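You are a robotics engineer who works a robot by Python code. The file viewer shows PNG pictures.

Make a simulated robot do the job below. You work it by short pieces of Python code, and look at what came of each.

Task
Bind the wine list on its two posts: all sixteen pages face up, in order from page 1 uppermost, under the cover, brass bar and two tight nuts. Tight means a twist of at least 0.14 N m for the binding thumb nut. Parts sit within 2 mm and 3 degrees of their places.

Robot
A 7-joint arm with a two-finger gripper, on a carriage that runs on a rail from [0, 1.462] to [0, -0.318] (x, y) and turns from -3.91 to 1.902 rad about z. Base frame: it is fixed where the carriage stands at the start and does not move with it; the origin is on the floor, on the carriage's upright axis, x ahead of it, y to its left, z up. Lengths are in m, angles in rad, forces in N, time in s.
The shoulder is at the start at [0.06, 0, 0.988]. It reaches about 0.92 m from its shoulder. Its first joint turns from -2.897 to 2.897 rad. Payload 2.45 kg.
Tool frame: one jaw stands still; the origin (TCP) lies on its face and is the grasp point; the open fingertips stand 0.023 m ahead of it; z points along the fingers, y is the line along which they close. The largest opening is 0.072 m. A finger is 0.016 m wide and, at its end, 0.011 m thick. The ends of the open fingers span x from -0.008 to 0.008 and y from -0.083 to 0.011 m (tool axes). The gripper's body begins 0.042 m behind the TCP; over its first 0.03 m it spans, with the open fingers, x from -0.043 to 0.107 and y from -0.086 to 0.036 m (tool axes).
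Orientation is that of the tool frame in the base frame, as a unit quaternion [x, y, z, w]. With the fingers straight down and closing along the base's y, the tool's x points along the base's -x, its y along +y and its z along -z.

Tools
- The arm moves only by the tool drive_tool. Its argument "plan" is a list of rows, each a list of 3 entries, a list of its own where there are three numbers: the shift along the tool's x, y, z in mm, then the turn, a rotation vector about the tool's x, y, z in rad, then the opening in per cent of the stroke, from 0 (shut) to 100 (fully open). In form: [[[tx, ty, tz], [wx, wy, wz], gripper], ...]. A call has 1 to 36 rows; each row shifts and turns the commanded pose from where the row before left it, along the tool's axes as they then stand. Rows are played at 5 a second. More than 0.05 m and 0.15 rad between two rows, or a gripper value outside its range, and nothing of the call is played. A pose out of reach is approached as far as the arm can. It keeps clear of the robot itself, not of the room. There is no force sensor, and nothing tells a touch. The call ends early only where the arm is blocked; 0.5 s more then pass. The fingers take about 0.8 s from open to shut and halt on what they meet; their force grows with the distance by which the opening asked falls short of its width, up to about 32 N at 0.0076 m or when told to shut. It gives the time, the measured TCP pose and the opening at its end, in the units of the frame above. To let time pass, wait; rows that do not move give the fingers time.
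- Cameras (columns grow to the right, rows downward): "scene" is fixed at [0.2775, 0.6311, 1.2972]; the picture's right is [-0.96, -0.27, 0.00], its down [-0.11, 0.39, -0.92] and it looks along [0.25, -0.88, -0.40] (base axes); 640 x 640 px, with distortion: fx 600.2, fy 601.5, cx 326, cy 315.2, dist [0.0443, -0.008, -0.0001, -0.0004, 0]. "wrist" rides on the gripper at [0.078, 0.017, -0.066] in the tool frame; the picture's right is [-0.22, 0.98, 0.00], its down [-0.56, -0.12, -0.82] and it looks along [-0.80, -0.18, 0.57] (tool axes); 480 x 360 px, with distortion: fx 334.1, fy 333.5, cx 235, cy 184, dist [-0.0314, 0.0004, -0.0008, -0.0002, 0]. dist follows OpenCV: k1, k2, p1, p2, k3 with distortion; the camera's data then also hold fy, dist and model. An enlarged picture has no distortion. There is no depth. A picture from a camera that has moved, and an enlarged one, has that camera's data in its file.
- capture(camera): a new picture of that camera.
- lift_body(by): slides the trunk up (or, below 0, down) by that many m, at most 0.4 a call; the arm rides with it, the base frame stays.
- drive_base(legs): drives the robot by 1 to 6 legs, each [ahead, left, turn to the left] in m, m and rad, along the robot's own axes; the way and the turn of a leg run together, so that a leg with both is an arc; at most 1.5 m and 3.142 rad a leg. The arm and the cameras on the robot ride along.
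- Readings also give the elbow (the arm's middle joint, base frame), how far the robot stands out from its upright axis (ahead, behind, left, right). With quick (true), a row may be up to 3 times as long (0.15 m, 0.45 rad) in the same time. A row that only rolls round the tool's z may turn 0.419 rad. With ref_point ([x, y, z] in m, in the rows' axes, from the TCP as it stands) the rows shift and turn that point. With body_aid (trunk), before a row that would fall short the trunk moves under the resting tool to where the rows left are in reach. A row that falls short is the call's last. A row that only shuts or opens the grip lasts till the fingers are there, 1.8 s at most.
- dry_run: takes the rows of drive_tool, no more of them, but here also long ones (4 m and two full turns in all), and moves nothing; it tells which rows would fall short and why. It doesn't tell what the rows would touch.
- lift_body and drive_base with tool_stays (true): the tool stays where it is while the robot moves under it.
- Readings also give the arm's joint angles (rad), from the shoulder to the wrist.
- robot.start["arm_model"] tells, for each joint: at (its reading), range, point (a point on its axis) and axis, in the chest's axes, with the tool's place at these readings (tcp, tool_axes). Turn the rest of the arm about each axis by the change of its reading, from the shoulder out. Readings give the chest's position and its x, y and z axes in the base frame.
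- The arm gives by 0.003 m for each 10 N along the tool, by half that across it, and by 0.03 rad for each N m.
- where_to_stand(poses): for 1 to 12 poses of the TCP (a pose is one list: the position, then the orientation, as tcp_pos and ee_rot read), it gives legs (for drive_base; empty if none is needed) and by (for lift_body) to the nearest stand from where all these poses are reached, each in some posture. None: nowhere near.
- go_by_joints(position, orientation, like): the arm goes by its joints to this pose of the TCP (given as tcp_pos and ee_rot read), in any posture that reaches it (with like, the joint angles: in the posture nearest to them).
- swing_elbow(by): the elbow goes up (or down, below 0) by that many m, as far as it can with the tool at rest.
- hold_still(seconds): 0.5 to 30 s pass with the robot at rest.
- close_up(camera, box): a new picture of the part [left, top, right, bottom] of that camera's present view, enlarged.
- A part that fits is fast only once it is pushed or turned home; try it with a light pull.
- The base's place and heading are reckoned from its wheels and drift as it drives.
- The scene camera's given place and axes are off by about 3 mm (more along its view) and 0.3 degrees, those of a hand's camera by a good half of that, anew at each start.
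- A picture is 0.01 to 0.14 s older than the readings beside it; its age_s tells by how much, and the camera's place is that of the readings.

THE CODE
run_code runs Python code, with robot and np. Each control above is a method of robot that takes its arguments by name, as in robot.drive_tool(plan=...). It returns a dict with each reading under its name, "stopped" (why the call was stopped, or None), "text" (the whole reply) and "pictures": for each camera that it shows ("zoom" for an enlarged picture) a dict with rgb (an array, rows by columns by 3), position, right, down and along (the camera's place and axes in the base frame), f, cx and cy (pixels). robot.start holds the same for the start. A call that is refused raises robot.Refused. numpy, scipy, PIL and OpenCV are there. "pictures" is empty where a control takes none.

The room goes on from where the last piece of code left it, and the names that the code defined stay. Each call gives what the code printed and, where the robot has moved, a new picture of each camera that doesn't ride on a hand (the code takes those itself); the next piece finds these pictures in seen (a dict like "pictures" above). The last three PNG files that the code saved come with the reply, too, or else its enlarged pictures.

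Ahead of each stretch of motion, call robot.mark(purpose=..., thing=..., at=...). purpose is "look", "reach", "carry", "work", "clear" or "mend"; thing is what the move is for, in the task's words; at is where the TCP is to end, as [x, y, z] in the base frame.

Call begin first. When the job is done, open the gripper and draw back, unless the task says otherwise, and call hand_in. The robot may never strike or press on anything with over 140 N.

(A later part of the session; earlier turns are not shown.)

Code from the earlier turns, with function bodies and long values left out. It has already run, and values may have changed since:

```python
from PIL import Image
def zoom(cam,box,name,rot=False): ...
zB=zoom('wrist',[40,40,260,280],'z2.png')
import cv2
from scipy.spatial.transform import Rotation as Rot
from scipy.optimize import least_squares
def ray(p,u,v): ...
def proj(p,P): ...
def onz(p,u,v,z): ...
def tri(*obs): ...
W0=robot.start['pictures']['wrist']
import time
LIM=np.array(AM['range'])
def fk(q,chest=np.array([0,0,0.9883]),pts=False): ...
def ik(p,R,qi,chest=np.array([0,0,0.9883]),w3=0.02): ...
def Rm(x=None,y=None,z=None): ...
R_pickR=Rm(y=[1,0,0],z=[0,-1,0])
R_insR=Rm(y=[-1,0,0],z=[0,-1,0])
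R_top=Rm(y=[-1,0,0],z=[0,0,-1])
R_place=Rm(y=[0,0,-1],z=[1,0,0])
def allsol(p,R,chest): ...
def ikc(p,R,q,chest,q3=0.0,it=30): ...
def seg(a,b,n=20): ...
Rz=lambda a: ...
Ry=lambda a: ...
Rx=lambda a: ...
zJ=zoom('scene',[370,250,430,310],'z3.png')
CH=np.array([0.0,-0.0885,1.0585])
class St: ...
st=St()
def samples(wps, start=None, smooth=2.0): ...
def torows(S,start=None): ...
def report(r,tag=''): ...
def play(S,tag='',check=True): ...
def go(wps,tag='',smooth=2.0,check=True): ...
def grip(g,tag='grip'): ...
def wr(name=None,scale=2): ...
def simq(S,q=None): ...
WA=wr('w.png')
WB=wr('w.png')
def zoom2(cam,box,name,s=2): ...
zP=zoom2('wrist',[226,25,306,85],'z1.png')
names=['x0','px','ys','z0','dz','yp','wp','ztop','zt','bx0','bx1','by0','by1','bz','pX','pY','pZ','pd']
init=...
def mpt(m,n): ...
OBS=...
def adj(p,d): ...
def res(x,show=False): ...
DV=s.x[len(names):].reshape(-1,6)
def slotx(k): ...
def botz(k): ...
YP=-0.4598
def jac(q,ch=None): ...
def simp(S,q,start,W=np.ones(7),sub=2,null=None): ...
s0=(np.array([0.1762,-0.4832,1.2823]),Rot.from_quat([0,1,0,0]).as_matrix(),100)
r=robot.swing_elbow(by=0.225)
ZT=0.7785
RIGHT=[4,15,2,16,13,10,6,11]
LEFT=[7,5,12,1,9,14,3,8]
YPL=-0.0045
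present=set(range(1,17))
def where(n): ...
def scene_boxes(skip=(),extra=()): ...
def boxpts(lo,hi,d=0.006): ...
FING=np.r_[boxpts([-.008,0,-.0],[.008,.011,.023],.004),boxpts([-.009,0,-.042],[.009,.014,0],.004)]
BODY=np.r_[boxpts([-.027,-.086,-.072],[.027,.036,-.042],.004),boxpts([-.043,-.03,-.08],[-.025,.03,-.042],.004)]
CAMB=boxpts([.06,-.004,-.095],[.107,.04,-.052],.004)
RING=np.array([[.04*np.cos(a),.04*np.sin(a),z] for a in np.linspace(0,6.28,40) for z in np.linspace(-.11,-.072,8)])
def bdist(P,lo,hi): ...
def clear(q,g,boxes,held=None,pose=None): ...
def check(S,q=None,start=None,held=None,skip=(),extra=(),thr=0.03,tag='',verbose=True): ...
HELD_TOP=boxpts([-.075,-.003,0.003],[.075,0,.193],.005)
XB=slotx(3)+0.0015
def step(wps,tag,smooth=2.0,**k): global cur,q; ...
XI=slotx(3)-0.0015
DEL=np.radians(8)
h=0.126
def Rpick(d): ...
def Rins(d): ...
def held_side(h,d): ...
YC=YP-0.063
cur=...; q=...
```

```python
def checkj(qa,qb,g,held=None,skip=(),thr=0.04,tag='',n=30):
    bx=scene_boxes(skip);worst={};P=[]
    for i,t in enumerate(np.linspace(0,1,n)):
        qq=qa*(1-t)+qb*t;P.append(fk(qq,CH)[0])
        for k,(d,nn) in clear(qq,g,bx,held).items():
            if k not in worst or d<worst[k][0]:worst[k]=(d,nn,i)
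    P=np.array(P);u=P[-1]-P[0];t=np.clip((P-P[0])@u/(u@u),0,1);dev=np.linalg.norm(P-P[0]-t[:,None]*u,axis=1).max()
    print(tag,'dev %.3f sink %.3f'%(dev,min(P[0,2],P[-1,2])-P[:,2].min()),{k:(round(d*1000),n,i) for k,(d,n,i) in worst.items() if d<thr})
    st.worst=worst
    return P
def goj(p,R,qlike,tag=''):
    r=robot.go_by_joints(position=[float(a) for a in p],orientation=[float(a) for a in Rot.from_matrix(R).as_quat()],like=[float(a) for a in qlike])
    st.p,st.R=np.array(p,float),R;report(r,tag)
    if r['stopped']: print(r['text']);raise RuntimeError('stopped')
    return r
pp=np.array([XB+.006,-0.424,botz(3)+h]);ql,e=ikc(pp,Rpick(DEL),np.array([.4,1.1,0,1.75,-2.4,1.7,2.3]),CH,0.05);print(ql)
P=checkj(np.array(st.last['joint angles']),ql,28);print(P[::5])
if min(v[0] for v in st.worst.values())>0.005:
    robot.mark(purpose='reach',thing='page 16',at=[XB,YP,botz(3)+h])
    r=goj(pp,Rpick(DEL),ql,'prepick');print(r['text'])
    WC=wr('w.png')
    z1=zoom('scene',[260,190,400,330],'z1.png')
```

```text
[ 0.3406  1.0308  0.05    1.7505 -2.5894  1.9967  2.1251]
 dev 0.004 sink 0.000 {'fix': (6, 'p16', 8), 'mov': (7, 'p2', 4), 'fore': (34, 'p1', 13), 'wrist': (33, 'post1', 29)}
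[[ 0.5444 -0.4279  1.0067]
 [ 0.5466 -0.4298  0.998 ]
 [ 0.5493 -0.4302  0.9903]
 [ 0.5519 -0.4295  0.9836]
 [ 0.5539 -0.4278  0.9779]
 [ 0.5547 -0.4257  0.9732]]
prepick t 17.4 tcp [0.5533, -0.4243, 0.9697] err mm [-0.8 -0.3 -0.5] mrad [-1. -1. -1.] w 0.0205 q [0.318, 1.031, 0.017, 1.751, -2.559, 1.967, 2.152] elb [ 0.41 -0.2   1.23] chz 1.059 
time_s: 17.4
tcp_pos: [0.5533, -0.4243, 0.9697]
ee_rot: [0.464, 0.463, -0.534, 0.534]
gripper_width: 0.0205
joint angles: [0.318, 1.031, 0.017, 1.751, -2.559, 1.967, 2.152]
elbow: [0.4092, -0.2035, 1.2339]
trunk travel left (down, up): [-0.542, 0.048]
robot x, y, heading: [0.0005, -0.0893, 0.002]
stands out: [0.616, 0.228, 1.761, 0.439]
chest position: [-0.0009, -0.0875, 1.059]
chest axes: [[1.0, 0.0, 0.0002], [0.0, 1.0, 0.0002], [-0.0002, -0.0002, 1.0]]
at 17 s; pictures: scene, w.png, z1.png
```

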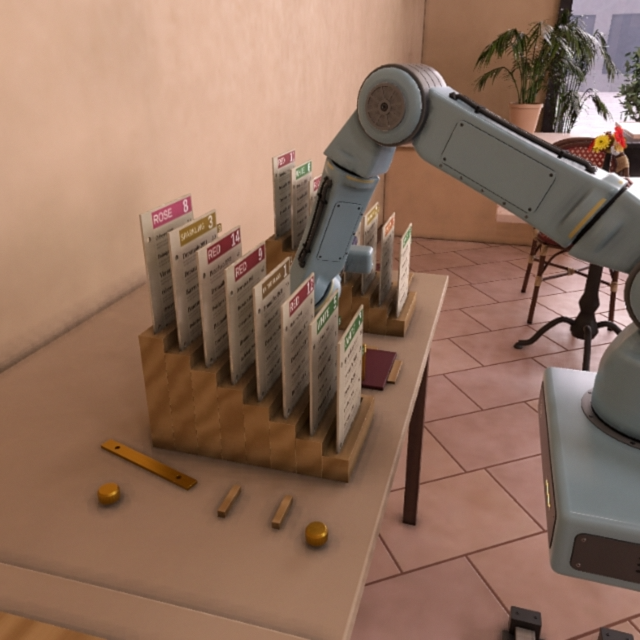

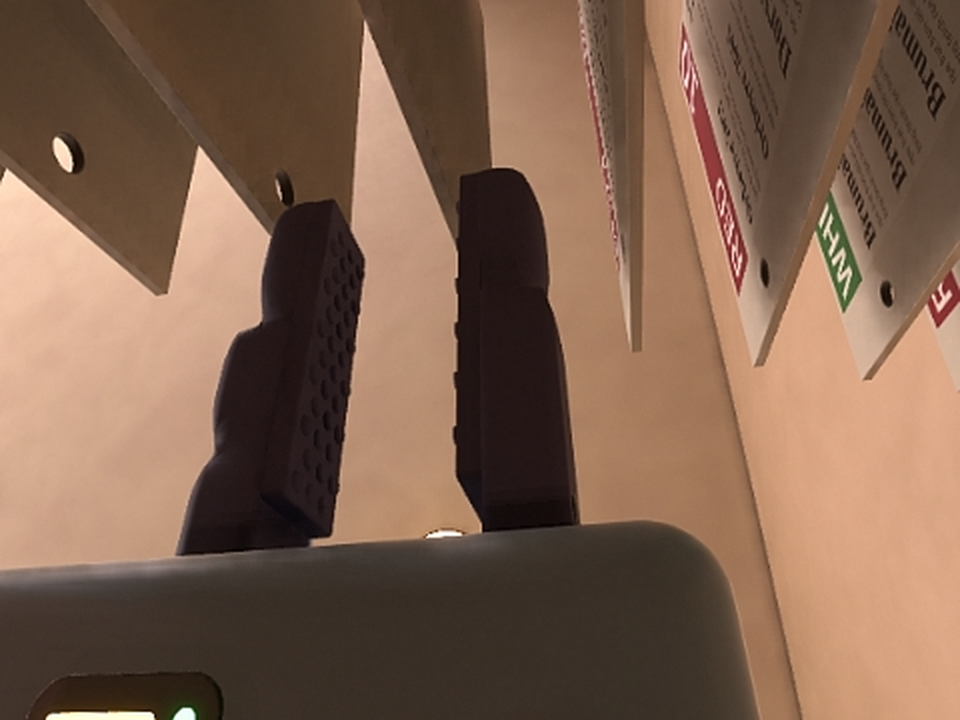

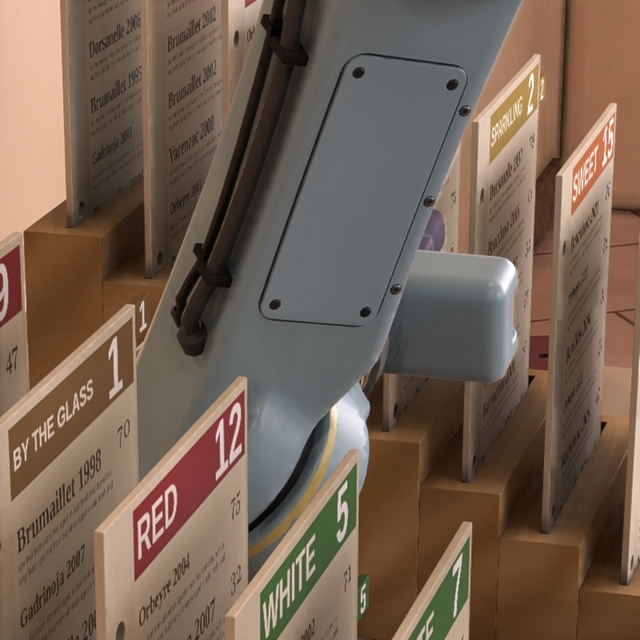

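```python
def camrel(w,p,R): 
    C=np.array([w['right'],w['down'],w['along']]).T
    return R.T@(w['position']-p),R.T@C
for n,w,p,R,rd in (('W0',W0,np.array([0.1756,-0.3942,1.2124]),s0[1],None),('A',WA,*st.log[0][1:3],st.log[0]),('B',WB,*st.log[1][1:3],st.log[1]),('C',WC,st.p,st.R,st.log[-1])):
    t,C=camrel(w,p,R);print(n,'cmd',t*1000,C[:,0],C[:,2])
    if rd: 
        t,C=camrel(w,np.array(rd[3]),Rot.from_quat(rd[4]).as_matrix());print('   read',t*1000,C[:,0],C[:,2])
        t,C=camrel(w,*fk(np.array(rd[5]),CH));print('   fk',t*1000,C[:,0],C[:,2])
def overlay(p,segs,name,s=2,col=(0,255,0)):
    im=cv2.resize(p['rgb'],None,fx=s,fy=s,interpolation=cv2.INTER_CUBIC).copy()
    for sg in segs:
        c=sg[2] if len(sg)>2 else col
        X=np.linspace(sg[0],sg[1],20);ok=(X-p['position'])@p['along']>0.02
        U=(proj(p,X[ok])+.5)*s-.5
        U=U[(np.abs(U)<3000).all(1)]
        if len(U)>1:cv2.polylines(im,[np.round(U*16).astype(np.int32)],False,c,1,cv2.LINE_AA,4)
    Image.fromarray(im).save(name)
def pagesegs(k,yp=YP):
    out=[]
    for dx in(-.0015,.0015):
        x=slotx(k)+dx;c=[[x,yp,botz(k)+.03],[x,yp,botz(k)+.19],[x,yp-.126,botz(k)+.19],[x,yp-.126,botz(k)+.03]]
        out+=[(c[i],c[i+1]) for i in range(3)]
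    return out
def fingsegs(p,R):
    c=np.array([[.008,0,-.025],[.008,0,.023],[-.008,0,.023],[-.008,0,-.025]])@R.T+p
    return [(c[i],c[i+1],(255,255,0)) for i in range(3)]
overlay(WC,sum([pagesegs(k) for k in range(8)],[])+fingsegs(st.p,st.R),'o.png')
```

```text
W0 cmd [ 76.9  19.  -65.1] [-0.2175  0.976   0.0025] [-0.7992 -0.1795  0.5736]
A cmd [ 75.9738  17.4039 -65.2   ] [-0.2161  0.9764  0.0005] [-0.8005 -0.1773  0.5725]
   read [ 76.7155  17.008  -64.4258] [-0.2183  0.9759  0.005 ] [-0.7994 -0.1816  0.5727]
   fk [ 77.1323  16.9922 -64.81  ] [-0.2189  0.9758  0.0022] [-0.7988 -0.1804  0.574 ]
B cmd [ 78.5  16.3 -65.4] [-0.2193  0.9756 -0.001 ] [-0.7994 -0.1791  0.5734]
   read [ 77.3452  15.962  -63.8548] [-0.2165  0.9762  0.0018] [-0.7999 -0.1785  0.5729]
   fk [ 77.1011  15.8167 -63.8338] [-0.2179  0.9759  0.0028] [-0.7994 -0.1801  0.5731]
C cmd [ 79.3435  17.6    -64.8738] [-0.2198  0.9756  0.0001] [-0.7999 -0.1804  0.5725]
   read [ 78.7263  18.2574 -65.2384] [-0.2189  0.9758 -0.0006] [-0.7992 -0.179   0.5739]
   fk [ 79.0797  17.7923 -65.1935] [-0.2183  0.9759  0.0008] [-0.7989 -0.1793  0.5743]
at 17 s; pictures: o.png
```

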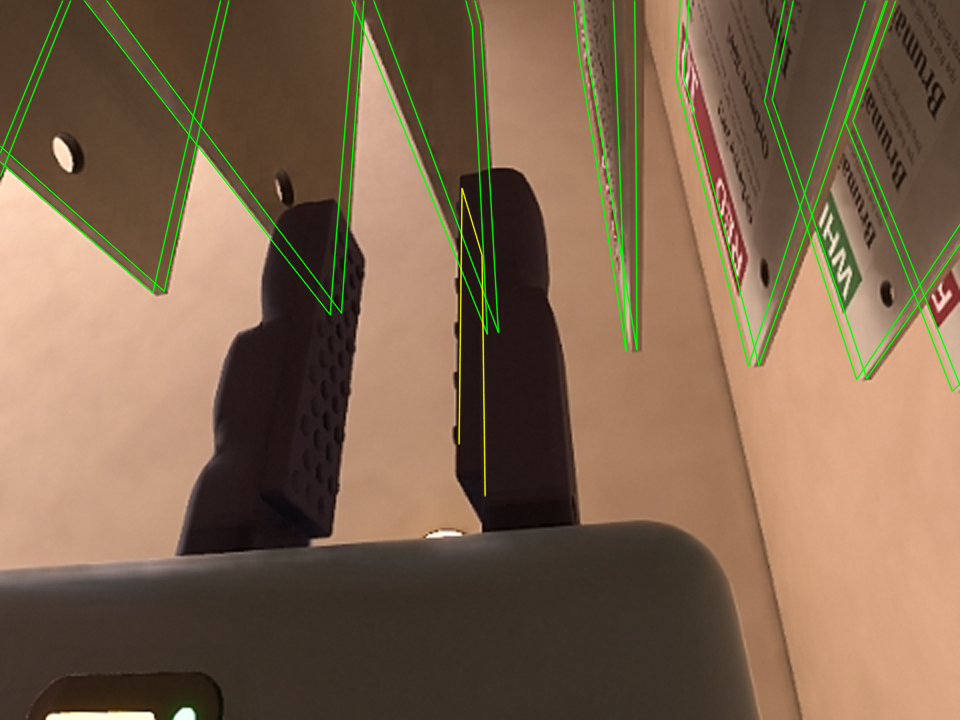

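```python
S=samples([([XB+.005,YP+.008,botz(3)+h],None,28,.02),([XB+.0005,YP,botz(3)+h],None,20,.008)])
check(S,skip=(16,));play(S,'in')
Win=wr('w0.png')
grip(0)
Wg=wr('w.png')
z1=zoom2('wrist',[170,0,330,120],'z1.png')
```

```text
5 rows q [ 0.38  1.04  0.01  1.72 -2.59  1.91  2.17] lim j5 0.27 |j6|min 1.91 vmax 0.02 {'fix': (16, 'p13', 2), 'mov': (7, 'p2', 3), 'cam': (24, 'rackR3', 4)}
in t 18.8 tcp [0.5487, -0.461, 0.9709] err mm [ 0.1 -1.2  0.7] mrad [-3. -1.  1.] w 0.014 q [0.344, 1.04, -0.042, 1.723, -2.545, 1.868, 2.208] elb [ 0.41 -0.22  1.23] chz 1.0589 
grip t 19.5 tcp [0.5479, -0.4591, 0.9701] err mm [-0.7  0.7 -0.1] mrad [-1. -1. -1.] w 0.003 q [0.344, 1.04, -0.042, 1.724, -2.543, 1.869, 2.208] elb [ 0.41 -0.21  1.23] chz 1.0589
at 20 s; pictures: scene, w0.png, w.png, z1.png
```

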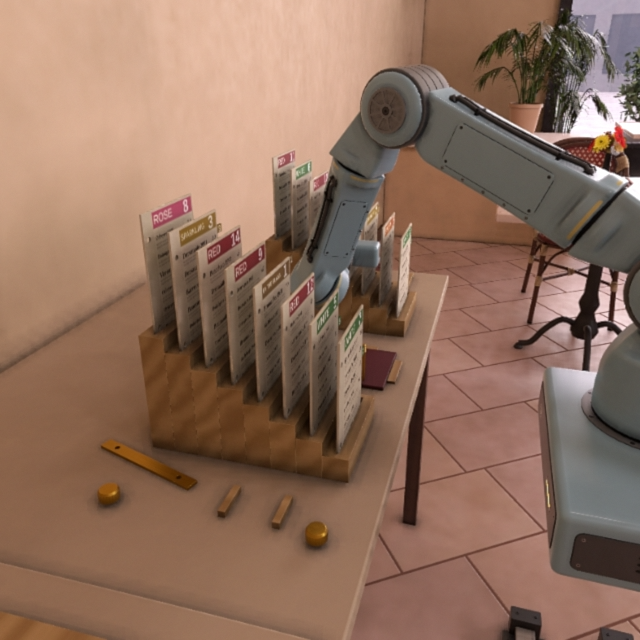

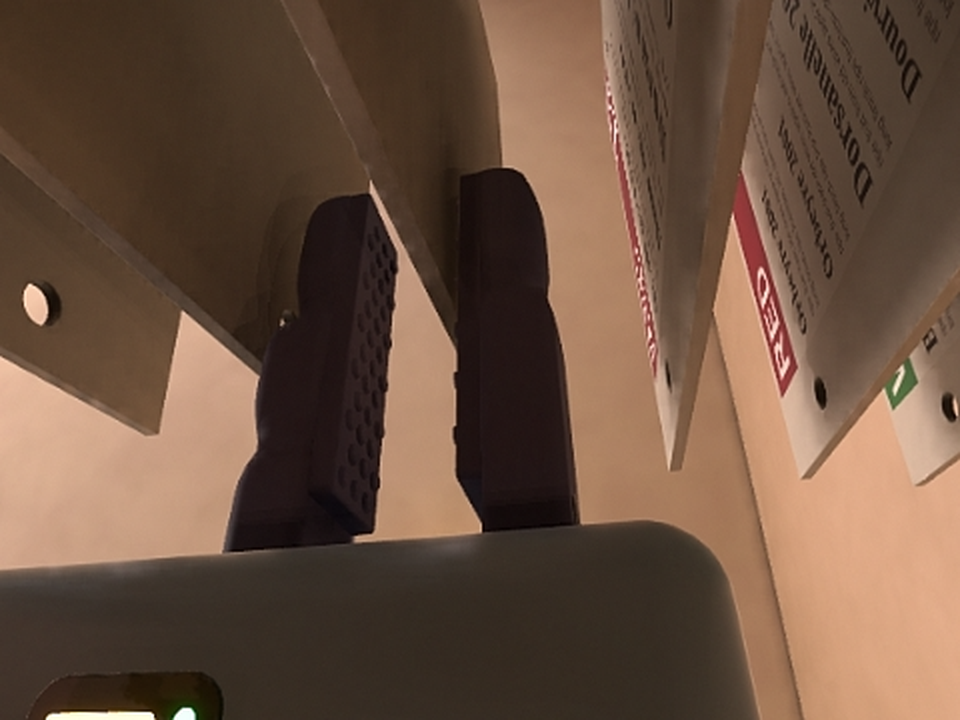

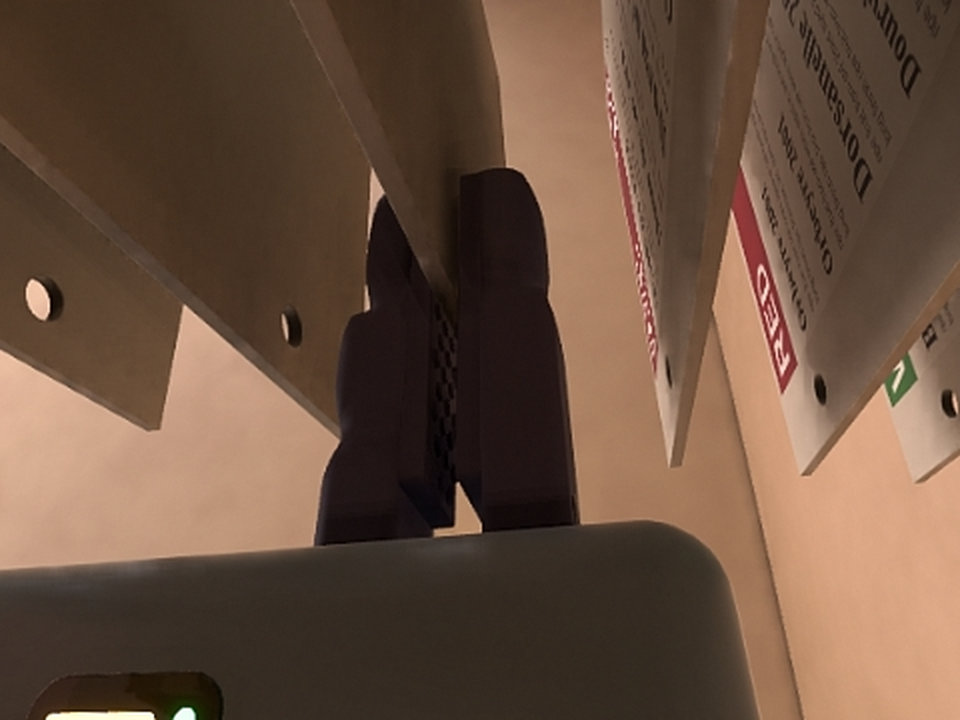

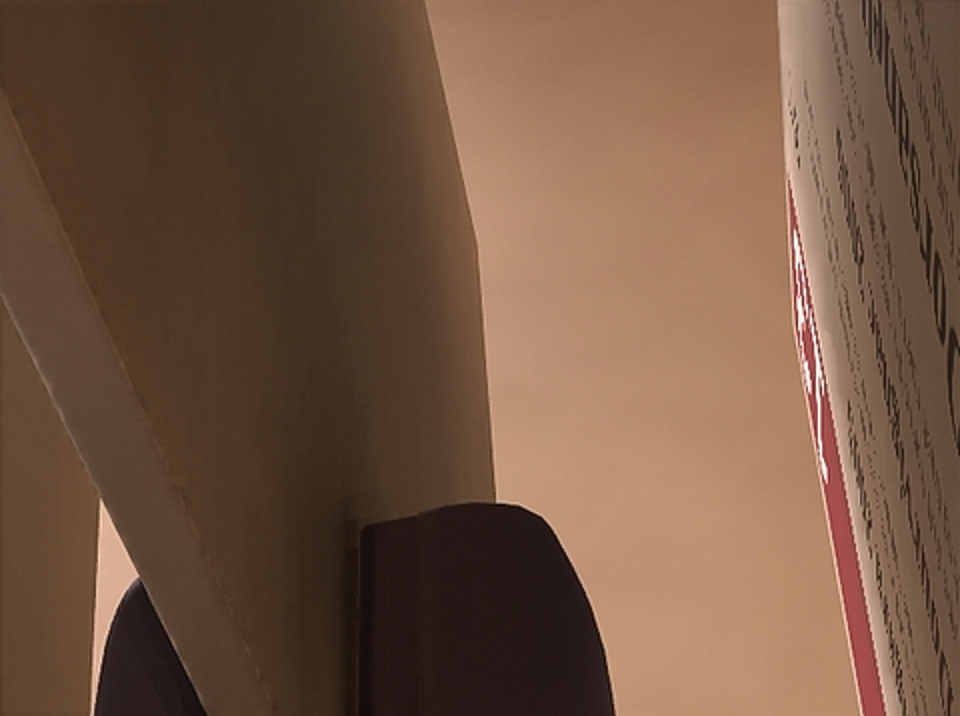

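```python
zPa=adj(zP,DV[0]);print('slot end',onz(zPa,313,321,0.8738),onz(zPa,365,310,0.8738))
zBa=adj(zB,DV[3]);print('slot far end',onz(zBa,241,77,0.8138))
zJa=adj(zJ,DV[4]);print('far end k1',onz(zJa,242,344,0.8338),'k0',onz(zJa,412,452,0.8138),'near k1',onz(zJa,87,605,.8338),onz(zJa,108,607,.8338), 'rack far corner',onz(zJa,494,447,.8138))
robot.mark(purpose='carry',thing='page 16',at=[XI,YP-.003,botz(3)+.064])
TILT=np.radians(3)
S=samples([([st.p[0],YP,botz(3)+h+.045],None,0,.02),([XB,YP,1.18],None,0),([XB,YP,1.18],R_pickR@Rz(-1.57)),([XI,YP-.003,1.14],Rins(DEL+TILT)),([XI,YP-.003,0.99],None),([XI,YP-.003,0.951],None,0,.015)])
check(S,skip=(16,'rackR3'),held=held_side(h,DEL))
play(S,'hover');time.sleep(0.4)
Wh=wr('w.png')
z1=zoom2('wrist',[170,0,330,120],'z1.png')
z2=zoom('scene',[290,220,400,330],'z2.png')
```

```text
slot end [ 0.5446 -0.4569  0.8738] [ 0.5483 -0.4568  0.8738]
slot far end [ 0.4383 -0.6045  0.8138]
far end k1 [ 0.4732 -0.6037  0.8338] k0 [ 0.4366 -0.6036  0.8138] near k1 [ 0.4764 -0.4574  0.8338] [ 0.4724 -0.4576  0.8338] rack far corner [ 0.4207 -0.6112  0.8138]
 36 rows q [ 0.18  0.97 -0.29  1.76 -2.07  1.22 -0.71] lim j5 0.32 |j6|min 1.18 vmax 0.15 {'fix': (18, 'p13', 0), 'mov': (22, 'p13', 30), 'cam': (24, 'rackR4', 0), 'held': (16, 'rackR4', 0)}
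hover t 27.0 tcp [0.5447, -0.4627, 0.9504] err mm [-0.4  0.1 -0.6] mrad [-5. -1.  3.] w 0.003 q [0.175, 0.977, -0.305, 1.763, -2.066, 1.21, -0.698] elb [ 0.41 -0.16  1.25] chz 1.0592
at 27 s; pictures: scene, w.png, z1.png, z2.png
```

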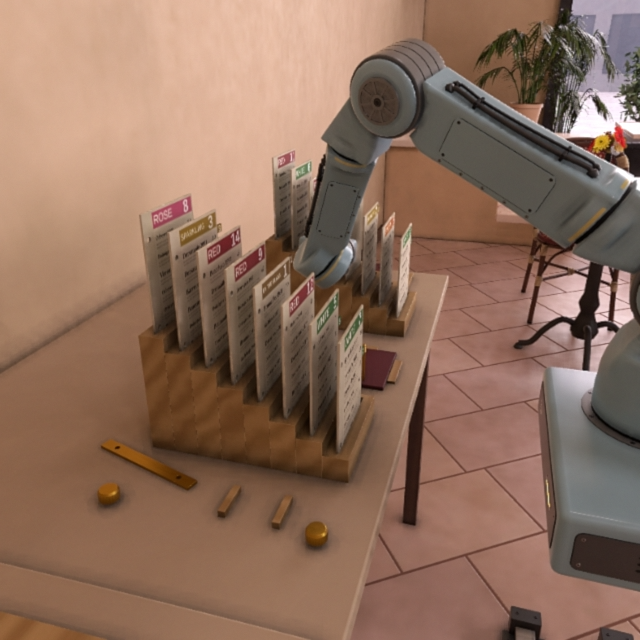

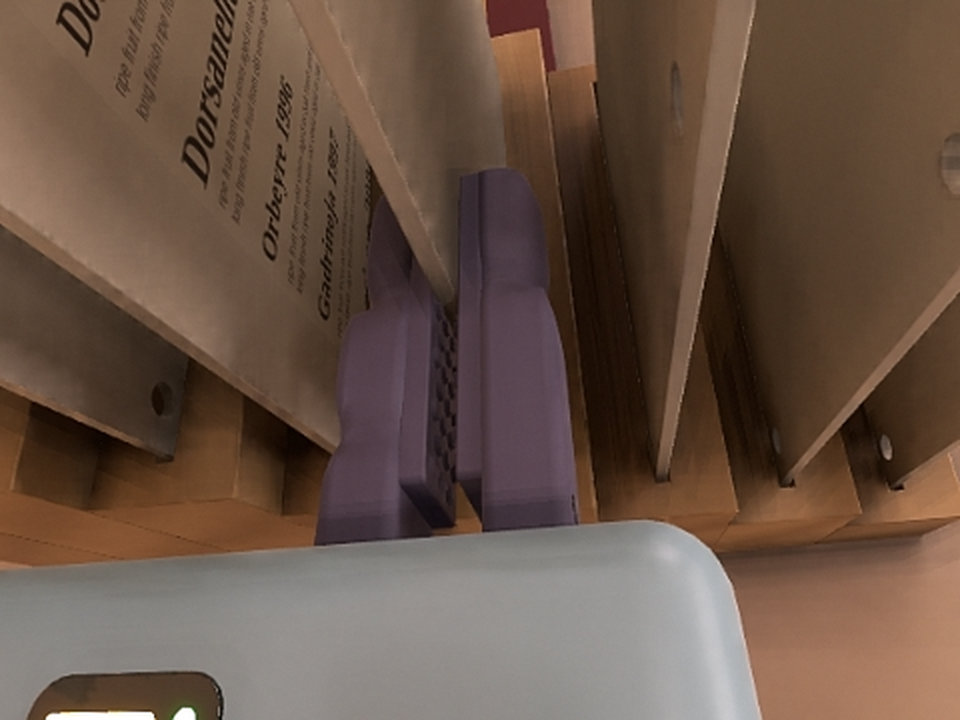

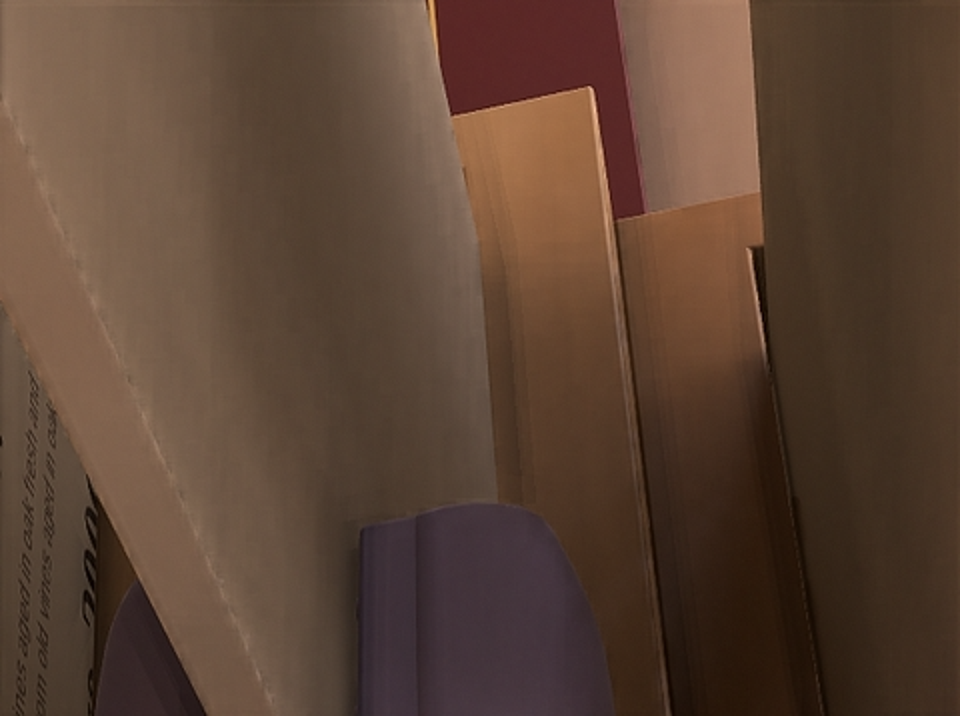

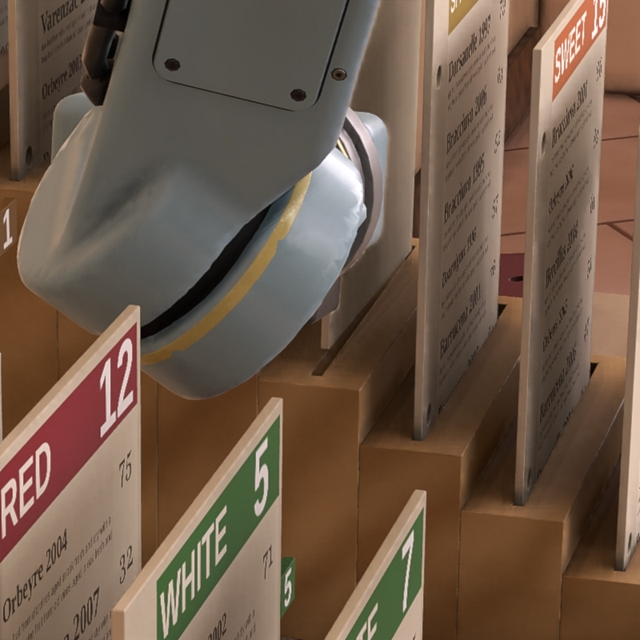

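```python
Z1=zoom2('wrist',[215,5,305,72],'z1.png')
Z2=zoom2('wrist',[285,190,465,290],'z2.png')
Z3=zoom('scene',[330,245,380,295],'z3.png')
Z4=zoom2('wrist',[0,170,170,290],'z4.png')
Z0=z1
```

```text
at 27 s; pictures: z2.png, z3.png, z4.png
```

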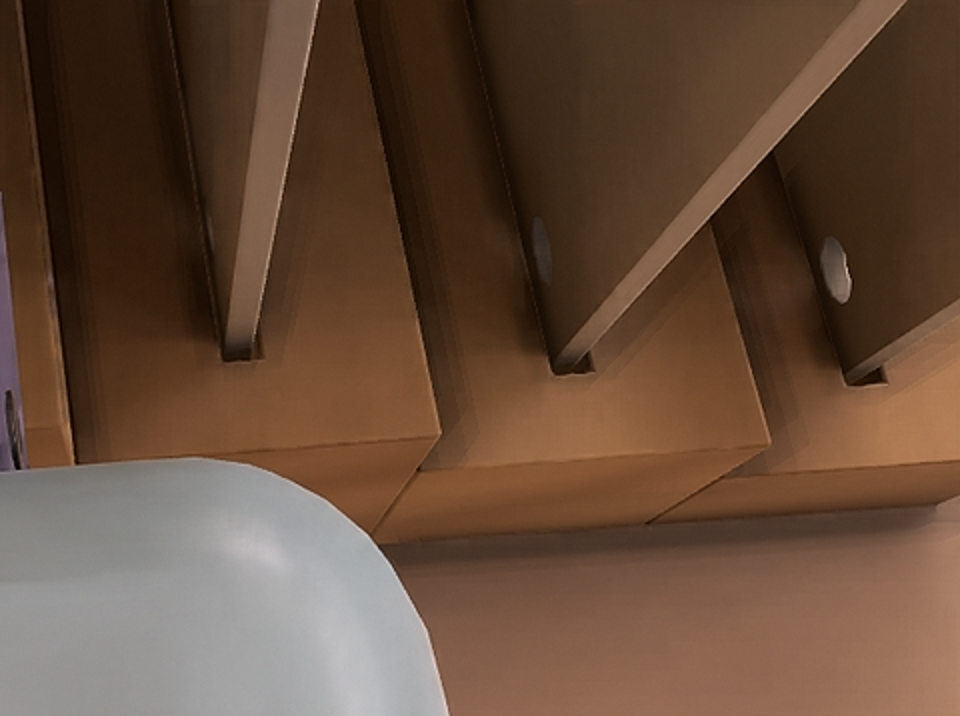

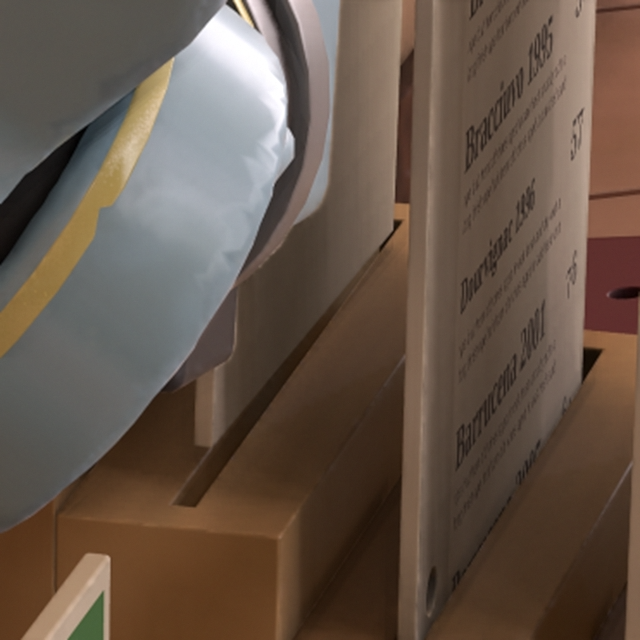

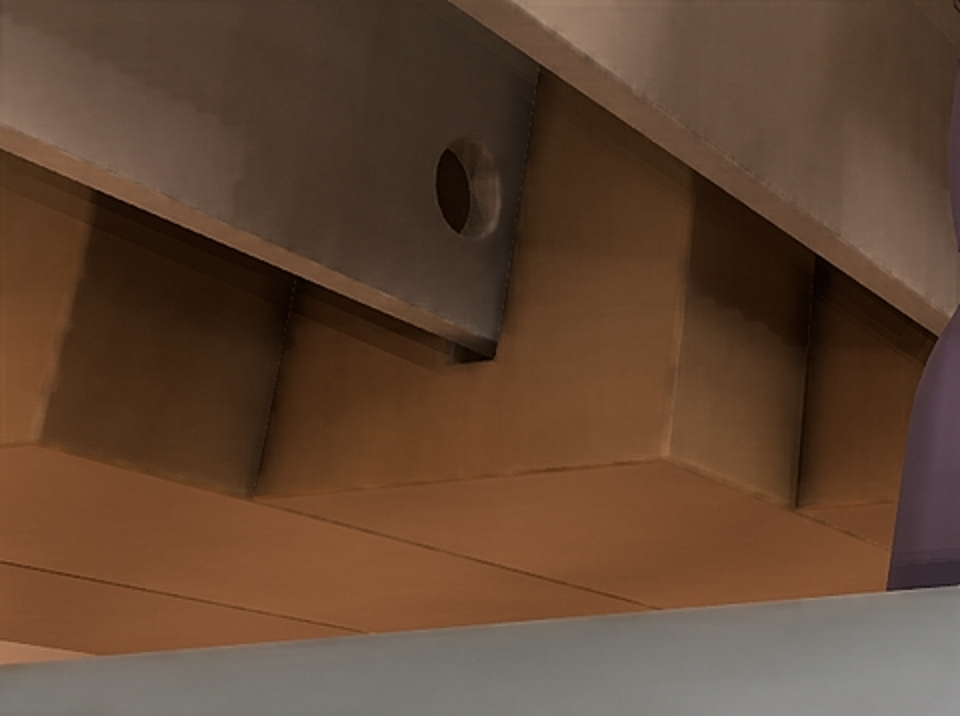

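```python
X0=0.4206;YS=-0.4476;Z0R=0.8138;YN=-0.4569;YF=-0.6037;YR=-0.6122
F=lambda k,y=YS:[X0+.036*k,y,Z0R+.02*k]
Bk=lambda k,y=YS:[X0+.036*(k+1),y,Z0R+.02*k]
SL=lambda k,s,y:[slotx(k)+s*.002,y,Z0R+.02*k]
obs=[(Z2,F(2),440,434),(Z2,F(1),770,443),(Z2,Bk(1),419,471),(Z2,Bk(0),724,478),(Z2,SL(2,1,YN),222,362),(Z2,SL(2,-1,YN),265,359),(Z2,SL(1,1,YN),552,376),(Z2,SL(1,-1,YN),594,372),(Z2,SL(0,1,YN),847,387),(Z2,SL(0,-1,YN),887,383),
(Z4,F(5),666,459),(Z4,Bk(5),254,497),(Z4,Bk(4),797,508),(Z4,SL(5,1,YN),449,366),(Z4,SL(5,-1,YN),494,360),
(Z0,F(3,YR),592,86),(Z0,SL(2,-1,YF),748,247),(Z0,SL(3,-1,YF),466,168)]
# picture's right is tool +y = -x here
def fitcam(obs,free=(),verbose=True):
    def rs(x):
        return np.concatenate([(proj(adj(p,x[:6]),P)[0]-[u,v]) for p,P,u,v in obs])
    s=least_squares(rs,np.zeros(6),x_scale=.001,loss='soft_l1',f_scale=2)
    if verbose:print(s.x*1000,s.fun.reshape(-1,2).round(1).tolist())
    return s.x
d=fitcam(obs)
Image.fromarray(Z1['rgb']).save('z1.png')
```

```text
[-4.1714 -0.2745 -3.5467  7.1998 -3.1786  0.5882] [[3.3, 1.7], [5.1, 1.4], [-1.9, 0.5], [-3.1, -0.6], [-0.5, -0.4], [-3.6, -1.0], [1.3, -1.7], [-1.8, -1.0], [1.3, -1.4], [-0.9, -0.4], [1.0, 0.1], [-2.4, 1.8], [-3.6, 1.3], [0.9, -1.5], [0.9, -0.4], [3.7, 2.5], [37.7, -5.6], [-1.8, 2.4]]
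at 27 s; pictures: z1.png
```

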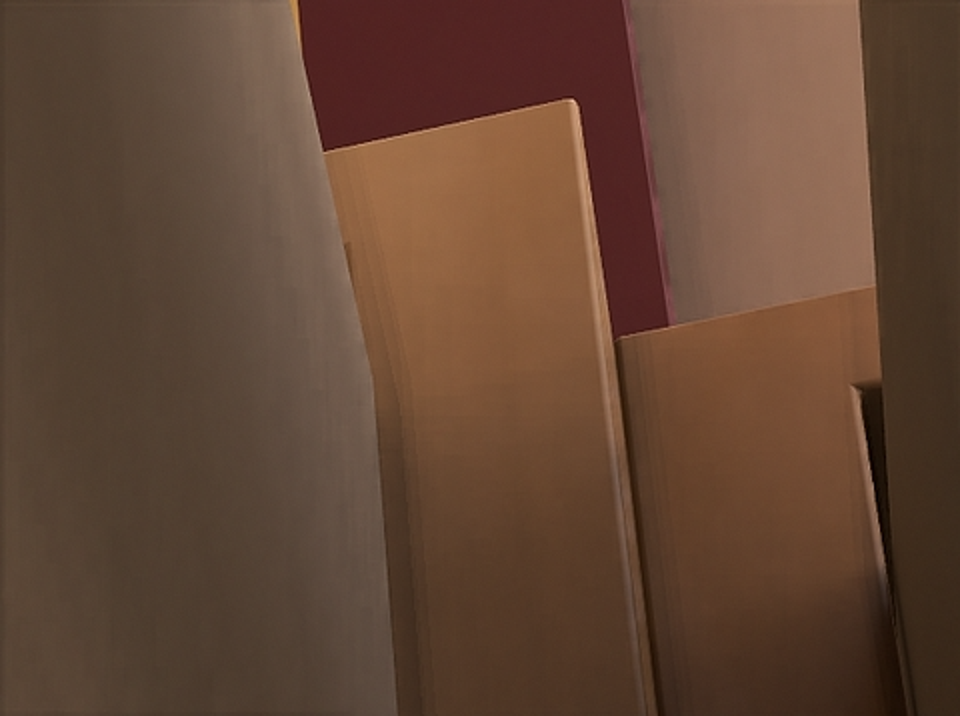

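```python
a_=np.array([-0.7995,-0.1795,0.5735]);a_/=np.linalg.norm(a_);r_=np.array([-0.2185,0.976,0.0]);r_-=a_*(a_@r_);r_/=np.linalg.norm(r_)
MC0=np.array([r_,np.cross(a_,r_),a_]).T;MT0=np.array([0.078,0.017,-0.0655])
def posed(pic,p,R,m):
    q=dict(pic);C=R@Rot.from_rotvec(m[3:]).as_matrix()@MC0
    q['position']=p+R@(MT0+m[:3]);q['right'],q['down'],q['along']=C.T;return q
W2=lambda w:dict(w,f=w['f']*2,fy=w['fy']*2,cx=w['cx']*2+.5,cy=w['cy']*2+.5)
LOG={l[0]:l for l in st.log}
POSE={'A':LOG['A'][1:3],'B':LOG['B'][1:3],'C':LOG['prepick'][1:3],'G':LOG['grip'][1:3],'H':LOG['hover'][1:3],'W0':(np.array([0.1756,-0.3942,1.2124]),s0[1]),'W1':s0[:2]}
names+=['yn','yf','yr'] if 'yn' not in names else []
init.update(yn=YN,yf=YF,yr=YR)
_mpt=mpt
def mpt2(m,n):
    t,k=n;xc=m['x0']+(k+.5)*m['px'];z=m['z0']+k*m['dz']
    if t=='N+':return [xc+.002,m['yn'],z]
    if t=='N-':return [xc-.002,m['yn'],z]
    if t=='E+':return [xc+.002,m['yf'],z]
    if t=='E-':return [xc-.002,m['yf'],z]
    if t=='FR':return [m['x0']+k*m['px'],m['yr'],z]
    if t=='TRb':return [xc+.0015,m['yp']-m['wp'],m['ztop']+k*m['dz']]
    return _mpt(m,n)
OBS2=OBS+[('H',Z2,[(('F',2),442,434),(('F',1),772,443),(('B',1),419,471),(('B',0),724,478),(('N+',2),222,362),(('N-',2),263,359),(('N+',1),552,376),(('N-',1),594,372),(('N+',0),847,387),(('N-',0),887,383)]),
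('H',Z4,[(('F',5),666,459),(('B',5),254,497),(('B',4),797,508),(('N+',5),449,366),(('N-',5),494,360)]),
('H',Z1,[(('FR',3),578,97),(('E+',2),850,383),(('E-',3),351,243)]),
('B',zP,[(('N-',3),313,321),(('N+',3),365,310)]),
('C',W2(WC),[(('TLf',1),157,294),(('TLb',1),167,293),(('TLf',4),632,351),(('TLb',4),641,350),(('TLf',5),754,366),(('TLb',5),763,365),(('TLf',6),864,380),(('TLb',6),872,379)]),
('G',W2(Wg),[(('TLf',1),148,431),(('TLb',1),160,429),(('TLf',4),670,466),(('TLb',4),680,465),(('TLf',5),801,475),(('TLb',5),810,474),(('TLf',6),917,483)]),
('S',zJ,[(('E-',1),242,344),(('E-',0),412,452),(('N+',1),87,605),(('N-',1),108,607),(('FR',0),494,447)])]
views2=list(POSE)+['S']
def res2(x,show=False):
    m=dict(zip(names,x));mt=x[len(names):len(names)+6];D=x[len(names)+6:].reshape(-1,6);out=[]
    for v,p,L in OBS2:
        if v!='S':p=posed(p,*POSE[v],mt)
        q=adj(p,D[views2.index(v)]);sg=max(1.0,p['f']/1200) if v!='S' else 1.5
        for n,u,vv in L:
            e=proj(q,mpt2(m,n))[0]-[u,vv];out+=list(e/sg)
            if show:print(v,n,e.round(1),end=';')
    for v,d in zip(views2,D): out+=list(d/(np.array([.004]*3+[.005]*3) if v=='S' else np.array([.0012 if v[0]=='W' else .0006]*3+[.002]*3)))
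    out+=list(mt/np.array([.002]*3+[.004]*3))
    return np.array(out)
s=least_squares(res2,np.r_[[init[n] for n in names],np.zeros(6+6*len(views2))],loss='soft_l1',x_scale=.001)
M=dict(zip(names,s.x));print({k:round(float(v),4) for k,v in M.items()});MNT=s.x[len(names):len(names)+6];print('mount',MNT*1000)
DV2=dict(zip(views2,s.x[len(names)+6:].reshape(-1,6)));
for k,v in DV2.items():print(k,v*1000)
_=res2(s.x,True)
```

```text
{'x0': 0.4229, 'px': 0.0359, 'ys': -0.4474, 'z0': 0.8161, 'dz': 0.0199, 'yp': -0.4582, 'wp': 0.1286, 'ztop': 0.976, 'zt': 0.7813, 'bx0': 0.423, 'bx1': 0.6176, 'by0': -0.3656, 'by1': -0.2306, 'bz': 0.7872, 'pX': 0.4607, 'pY': -0.2445, 'pZ': 0.8561, 'pd': 0.1197, 'yn': -0.4565, 'yf': -0.6036, 'yr': -0.6121}
mount [-1.2193  1.5547 -0.0289  0.0981 -3.802   2.4785]
A [ 0.4179 -0.1252  0.1581 -0.762  -4.5554  0.0399]
B [-0.1773  1.0307  0.6299  0.8641 -2.1138  1.0184]
C [-0.249  -0.6864 -0.0986  1.214  -0.8853 -0.4723]
G [ 0.0898  0.3371 -0.1491 -0.8339 -1.0302  0.713 ]
H [-0.3197 -0.6389 -0.4764 -2.1565 -0.5632  2.9902]
W0 [ 1.0329  0.0641  0.2026 -0.188  -1.4378 -0.0221]
W1 [ 0.1254  0.5299 -0.046   0.5343 -0.0855  0.5164]
S [ 1.0869  3.8098 -0.4746 -4.0791  2.4285 -0.6768]
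B ('F', 3) [-3.3 -1.6];B ('B', 3) [ 6.2 -1.8];B ('F', 4) [-7.6  0.7];B ('B', 2) [ 4.1 -0.7];B ('B', 4) [ 2.2 -0.5];B ('F', 5) [-5.2  2.6];B ('B', 5) [ 1.7 -1.3];B ('F', 6) [-5.3  1.1];B ('B', 6) [ 0.8 -0. ];B ('TLf', 4) [-3.3 -0.8];B ('TLb', 4) [2.7 0.9];B ('TLf', 5) [-4.5 -1.2];B ('TLb', 5) [3.5 2. ];B ('F', 0) [-0.7  1.7];B ('B', 0) [ 2.3 -1. ];B ('F', 1) [-1.7  3. ];B ('G', 0) [0.4 0.4];A ('B', 1) [0.7 0.7];A ('F', 2) [-1.  -0.4];A ('B', 2) [-0.1  2.2];A ('F', 3) [ 0.  -1.1];A ('b', 2) [ 0.8 -0.3];A ('b', 3) [-0.6  0.4];A ('tip', 1) [ 0.2 -0.1];W1 ('TRf', 0) [ 0.2 -0. ];W0 ('b', 0) [-1.1  2.4];W0 ('b', 1) [0.7 0.7];W0 ('b', 2) [ 0.5 -1.2];W0 ('tip', 0) [-0.2 -0.4];W0 ('tip', 1) [-0.2 -0. ];W0 ('TRf', 0) [-0.4  0. ];W0 ('TLf', 0) [ 2.8 -2.1];W0 ('TRf', 1) [ 0.1 -0.2];W0 ('TRf', 2) [-0.3  1.1];S ('F', 0) [ 1.6 -0.1];S ('B', 0) [ 0.  -2.5];S ('G', 0) [0.8 0.3];S ('F', 1) [-3.3 -0.3];S ('B', 1) [-1.  -1.3];S ('b', 0) [ 2.4 -0.6];S ('b', 1) [-0.   1.5];S ('tip', 0) [-0.2 -0.3];S ('TLf', 0) [-0.1  0.7];S ('TLb', 0) [-0.7 -0.1];S ('TRf', 0) [-0.5 -0.1];S ('TLf', 1) [ 1.2 -0.2];S ('TRf', 1) [-0.2  0.5];S ('TLf', 2) [0.7 0. ];H ('F', 2) [1.8 0.6];H ('F', 1) [3.  0.4];H ('B', 1) [-1.6 -0. ];H ('B', 0) [-3.4 -1.1];H ('N+', 2) [0.  0.5];H ('N-', 2) [-0.8 -0.1];H ('N+', 1) [ 1.5 -0.8];H ('N-', 1) [-1.4 -0.2];H ('N+', 0) [ 1.  -0.5];H ('N-', 0) [-1.1  0.4];H ('F', 5) [ 2.1 -1.5];H ('B', 5) [-2.5  1. ];H ('B', 4) [-3.   0.6];H ('N+', 5) [ 1.  -0.6];H ('N-', 5) [1.3 0.4];H ('FR', 3) [0.1 0.7];H ('E+', 2) [ 6.9 -0.7];H ('E-', 3) [-6.7  0.3];B ('N-', 3) [-0.9 -2.1];B ('N+', 3) [ 2.6 -2.3];C ('TLf', 1) [-0.6  0.2];C ('TLb', 1) [ 0.7 -0.7];C ('TLf', 4) [-1.1  0.5];C ('TLb', 4) [0.8 0. ];C ('TLf', 5) [-0.3  0.4];C ('TLb', 5) [1.2 0.1];C ('TLf', 6) [-1.8 -0.4];C ('TLb', 6) [ 0.3 -0.6];G ('TLf',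 1) [-0.5 -0.6];G ('TLb', 1) [ 0.2 -0.1];G ('TLf', 4) [-0.3  0.7];G ('TLb', 4) [1.8 0.5];G ('TLf', 5) [-0.3  0.2];G ('TLb', 5) [2.2 0.1];G ('TLf', 6) [-2.3 -0.6];S ('E-', 1) [2.6 0.7];S ('E-', 0) [-0.4  0.1];S ('N+', 1) [-1.   0.4];S ('N-', 1) [-0.9  0.7];S ('FR', 0) [ 0.3 -1.3];
at 27 s; pictures: none, as the robot has not moved
```

```python
def res3(x):
    return np.r_[res2(x),(x[names.index('px')]-.036)/1e-5,(x[names.index('dz')]-.02)/1e-5]
s=least_squares(res3,s.x,loss='soft_l1',x_scale=.001)
M=dict(zip(names,s.x));print({k:round(float(v),4) for k,v in M.items()});MNT=s.x[len(names):len(names)+6];print('mount',MNT*1000)
DV2=dict(zip(views2,s.x[len(names)+6:].reshape(-1,6)))
X0,YS,Z0R,YN,YF,YR,YP,ZTOP,ZT=[float(M[k]) for k in('x0','ys','z0','yn','yf','yr','yp','ztop','zt')]
PW=0.128;PH=0.19
def slotx(k): return X0+0.018+0.036*k
def botz(k): return ZTOP-PH+0.02*k
from scipy.ndimage import map_coordinates,gaussian_filter
def prep(pic):
    if 'lin' not in pic: pic['lin']=np.stack([gaussian_filter(np.log(pic['rgb'][...,c].astype(float)+25),0.7) for c in range(3)],-1)
    return pic
def findedges(pic,A,B,n,rng,pol=0,tl=4,mask=None):
    """search along normals of segment A-B (3D); returns t and pixel; pol=+1: brighter on the picture's right of the A->B direction"""
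    prep(pic);H,Wd=pic['rgb'].shape[:2];ts=np.linspace(0,1,n);X=np.array(A)[None]*(1-ts[:,None])+np.array(B)[None]*ts[:,None]
    U=proj(pic,X);T=proj(pic,X+(np.array(B)-np.array(A))*1e-3)-U;T/=np.linalg.norm(T,axis=1)[:,None];N=np.c_[-T[:,1],T[:,0]]
    offs=np.arange(-rng,rng+.01,.5);out=[]
    for t,u,tt,nn,x in zip(ts,U,T,N,X):
        if (x-pic['position'])@pic['along']<0.01: continue
        G=u+offs[:,None,None]*nn+np.arange(-tl,tl+1)[None,:,None]*tt
        if G[...,0].min()<1 or G[...,1].min()<1 or G[...,0].max()>Wd-2 or G[...,1].max()>H-2: continue
        if mask is not None and mask(pic,u): continue
        pr=np.stack([map_coordinates(pic['lin'][...,c],[G[...,1],G[...,0]],order=1).mean(1) for c in range(3)],-1)
        g=pr[4:]-pr[:-4];sc=np.linalg.norm(g,axis=1) if pol==0 else pol*g.sum(1)/1.73
        i=sc.argmax()
        if i==0 or i==len(sc)-1 or sc[i]<0.03: continue
        di=0.5*(sc[i-1]-sc[i+1])/(sc[i-1]-2*sc[i]+sc[i+1]-1e-12)
        out.append((t,u+nn*(offs[i+2]+di*.5),nn,sc[i]))
    return out
def fitedges(pics,model,sig,rngs=(14,6,3),x0=None,dbg=None,mask=None,pts=None,wpx=1.5):
    """model(x)-> list of (A,B,n,pol) in the frame the pics are posed in"""
    x=np.zeros(len(sig)) if x0 is None else np.array(x0,float);sig=np.array(sig)
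    for rg in rngs:
        E=model(x);meas=[]
        for ip,pic in enumerate(pics):
            for ie,e in enumerate(E):
                L=findedges(pic,e[0],e[1],e[2],rg*max(pic['f']/1000,.6),e[3],mask=mask)
                if L: meas.append((ip,ie,np.array([l[0] for l in L]),np.array([l[1] for l in L]),np.array([l[2] for l in L])))
        def rs(x,raw=False):
            E=model(x);o=[]
            for ip,ie,t,u,nn in meas:
                X=np.array(E[ie][0])[None]*(1-t[:,None])+np.array(E[ie][1])[None]*t[:,None]
                o.append(((proj(pics[ip],X)-u)*nn).sum(1))
            if raw:return o
            o=np.concatenate(o)/wpx if o else np.zeros(0)
            o=np.sign(o)*np.sqrt(np.log1p(o*o*(9/rg/rg if rg>3 else 1))/(9/rg/rg if rg>3 else 1))
            return np.r_[o,x/sig]
        so=least_squares(rs,x,x_scale=sig);x=so.x
    raw=rs(x,True);info={}
    for m,o in zip(meas,raw): info.setdefault(m[1],[]).extend(o)
    info={k:(len(v),round(float(np.median(v)),1),round(float(np.median(np.abs(v-np.median(v)))),1)) for k,v in info.items()}
    cov=np.linalg.inv(so.jac.T@so.jac)
    if dbg is not None:
        for ip,pic in enumerate(pics):
            im=dbg.setdefault(id(pic['rgb']),cv2.resize(pic['rgb'],None,fx=2,fy=2,interpolation=cv2.INTER_CUBIC).copy())
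            for e in model(x):
                X=np.linspace(e[0],e[1],12);X=X[(X-pic['position'])@pic['along']>.01]
                if len(X)<2: continue
                U=proj(pic,X)*2+.5
                if np.abs(U).max()<2e4:cv2.polylines(im,[np.round(U*16).astype(np.int32)],False,(0,255,0),1,cv2.LINE_AA,4)
            for m in meas:
                if m[0]==ip:
                    for u in m[3]:cv2.circle(im,tuple(np.round(u*2+.5).astype(int)),2,(255,0,0),-1)
    return x,info,np.sqrt(np.diag(cov))
def zraw(box,cam='wrist'): return dict(robot.close_up(camera=cam,box=box)['pictures']['zoom'])
def xform(P,x,c): return (np.array(P)-c)@Rot.from_rotvec(x[3:6]).as_matrix().T+c+x[:3]
def page_in_tool(h,d):
    """origin at the top corner of the hole edge, back face; u toward foot, v toward far edge (tool axes), for a side grip"""
    Q=Rpick(d).T
    u=Q@np.array([0,0,-1.]);v=Q@np.array([0,-1.,0]);return -(PH-h)*u,u,v
def rack_edges(k):
    E=[(np.array(F(k,YR+.002)),np.array(F(k,YS-.012)),40,0),
       (np.array(F(k,YR))+[.0015,0,0],np.array(F(k,YR))+[.011,0,0],6,0),
       (np.array(F(k-1,YR))+[.024,0,0],np.array(F(k-1,YR))+[.033,0,0],5,0),
       (np.array(F(k-1))+[.002,0,0],np.array(F(k-1))+[.030,0,0],10,0),
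       (np.array(F(k-2))+[.002,0,0],np.array(F(k-2))+[.030,0,0],10,0),
       (np.array(F(k-1,YS-.002)),np.array(F(k-1,YS-.03)),10,0)]
    return E
def meas_slot(h,d,k=3,show=True):
    raw=[zraw([190,0,350,120]),zraw([130,0,290,120]),zraw([270,170,430,290]),zraw([230,90,390,210])]
    o,u,v=page_in_tool(h,d);ny=np.array([0,-1.,0])
    pt=[posed(z,np.zeros(3),np.eye(3),MNT) for z in raw]
    def pm(x):
        T=lambda P:xform(P,x,np.zeros(3));hh=PH-h
        return [(T(o+PW*v+.004*u),T(o+PW*v+.06*u),14,0),(T(o+(PW-.003)*v),T(o+(PW-.022)*v),10,0),
                (T(o+(hh+.013)*u),T(o+(hh+.05)*u),14,0),(T(o+(hh+.015)*u+.003*ny),T(o+(hh+.05)*u+.003*ny),14,0)]
    dbg={} if show else None
    xp,ip,sp=fitedges(pt[:2],pm,[.002,.0004,.002,.01,.01,.01],x0=st.xp if hasattr(st,'xp') else None,dbg=dbg,rngs=(8,4,3))
    pw=[posed(z,st.p,st.R,MNT) for z in raw];E0=rack_edges(k)
    rm=lambda x:[(xform(e[0],x,st.p),xform(e[1],x,st.p),e[2],e[3]) for e in E0]
    xr,ir,sr=fitedges([pw[0],pw[2],pw[3]],rm,[.0015,.0015,.001,.003,.003,.004],dbg=dbg)
    Rr=Rot.from_rotvec(xr[3:]).as_matrix()
    torack=lambda P:(st.R@xform(P,xp,np.zeros(3))+st.p-st.p-xr[:3])@Rr+st.p
    far=torack(o+PW*v+.0015*ny);near=torack(o+.0015*ny);ref=np.array([slotx(k),0,Z0R+.02*k])
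    far=far-ref-[0,YN-PW,0];near=near-ref-[0,YN,0]
    if show:
        print('page',(xp*1000).round(1),ip);print('rack',(xr*1000).round(1),ir)
        ims=[dbg[id(z['rgb'])] for z in raw];Image.fromarray(np.vstack([np.hstack(ims[1::-1]),np.hstack(ims[:1:-1])])).resize((1440,1074),Image.LANCZOS).save('dbg.png')
    print('far corner mm',(far*1000).round(2),'near',(near*1000).round(2))
    st.xp_last=xp
    return far,near
far,near=meas_slot(h,DEL)
```

```text
{'x0': 0.4224, 'px': 0.036, 'ys': -0.4474, 'z0': 0.8154, 'dz': 0.02, 'yp': -0.4583, 'wp': 0.1287, 'ztop': 0.9759, 'zt': 0.7805, 'bx0': 0.4227, 'bx1': 0.6178, 'by0': -0.3655, 'by1': -0.2302, 'bz': 0.7864, 'pX': 0.4605, 'pY': -0.2441, 'pZ': 0.8555, 'pd': 0.12, 'yn': -0.4566, 'yf': -0.6043, 'yr': -0.6128}
mount [-0.8177  1.6997 -0.2798  0.134  -3.6762  2.6705]
page [-0.7 -0.2  0.8 -5.3 -5.5 -1.2] {0: (10, -0.1, 0.1), 1: (20, 0.0, 0.1), 2: (16, 0.4, 0.3), 3: (16, -0.3, 0.1)}
rack [-0.6  1.4 -0.1 -4.  -5.3 -3.8] {0: (48, 0.2, 0.2), 1: (6, -0.6, 0.0), 2: (5, -0.0, 0.5), 3: (10, -0.3, 0.2), 4: (10, 0.3, 0.2), 5: (12, 1.0, 0.0)}
far corner mm [-1.67 -4.09  3.09] near [-1.46 -4.34 11.  ]
at 27 s; pictures: dbg.png
```

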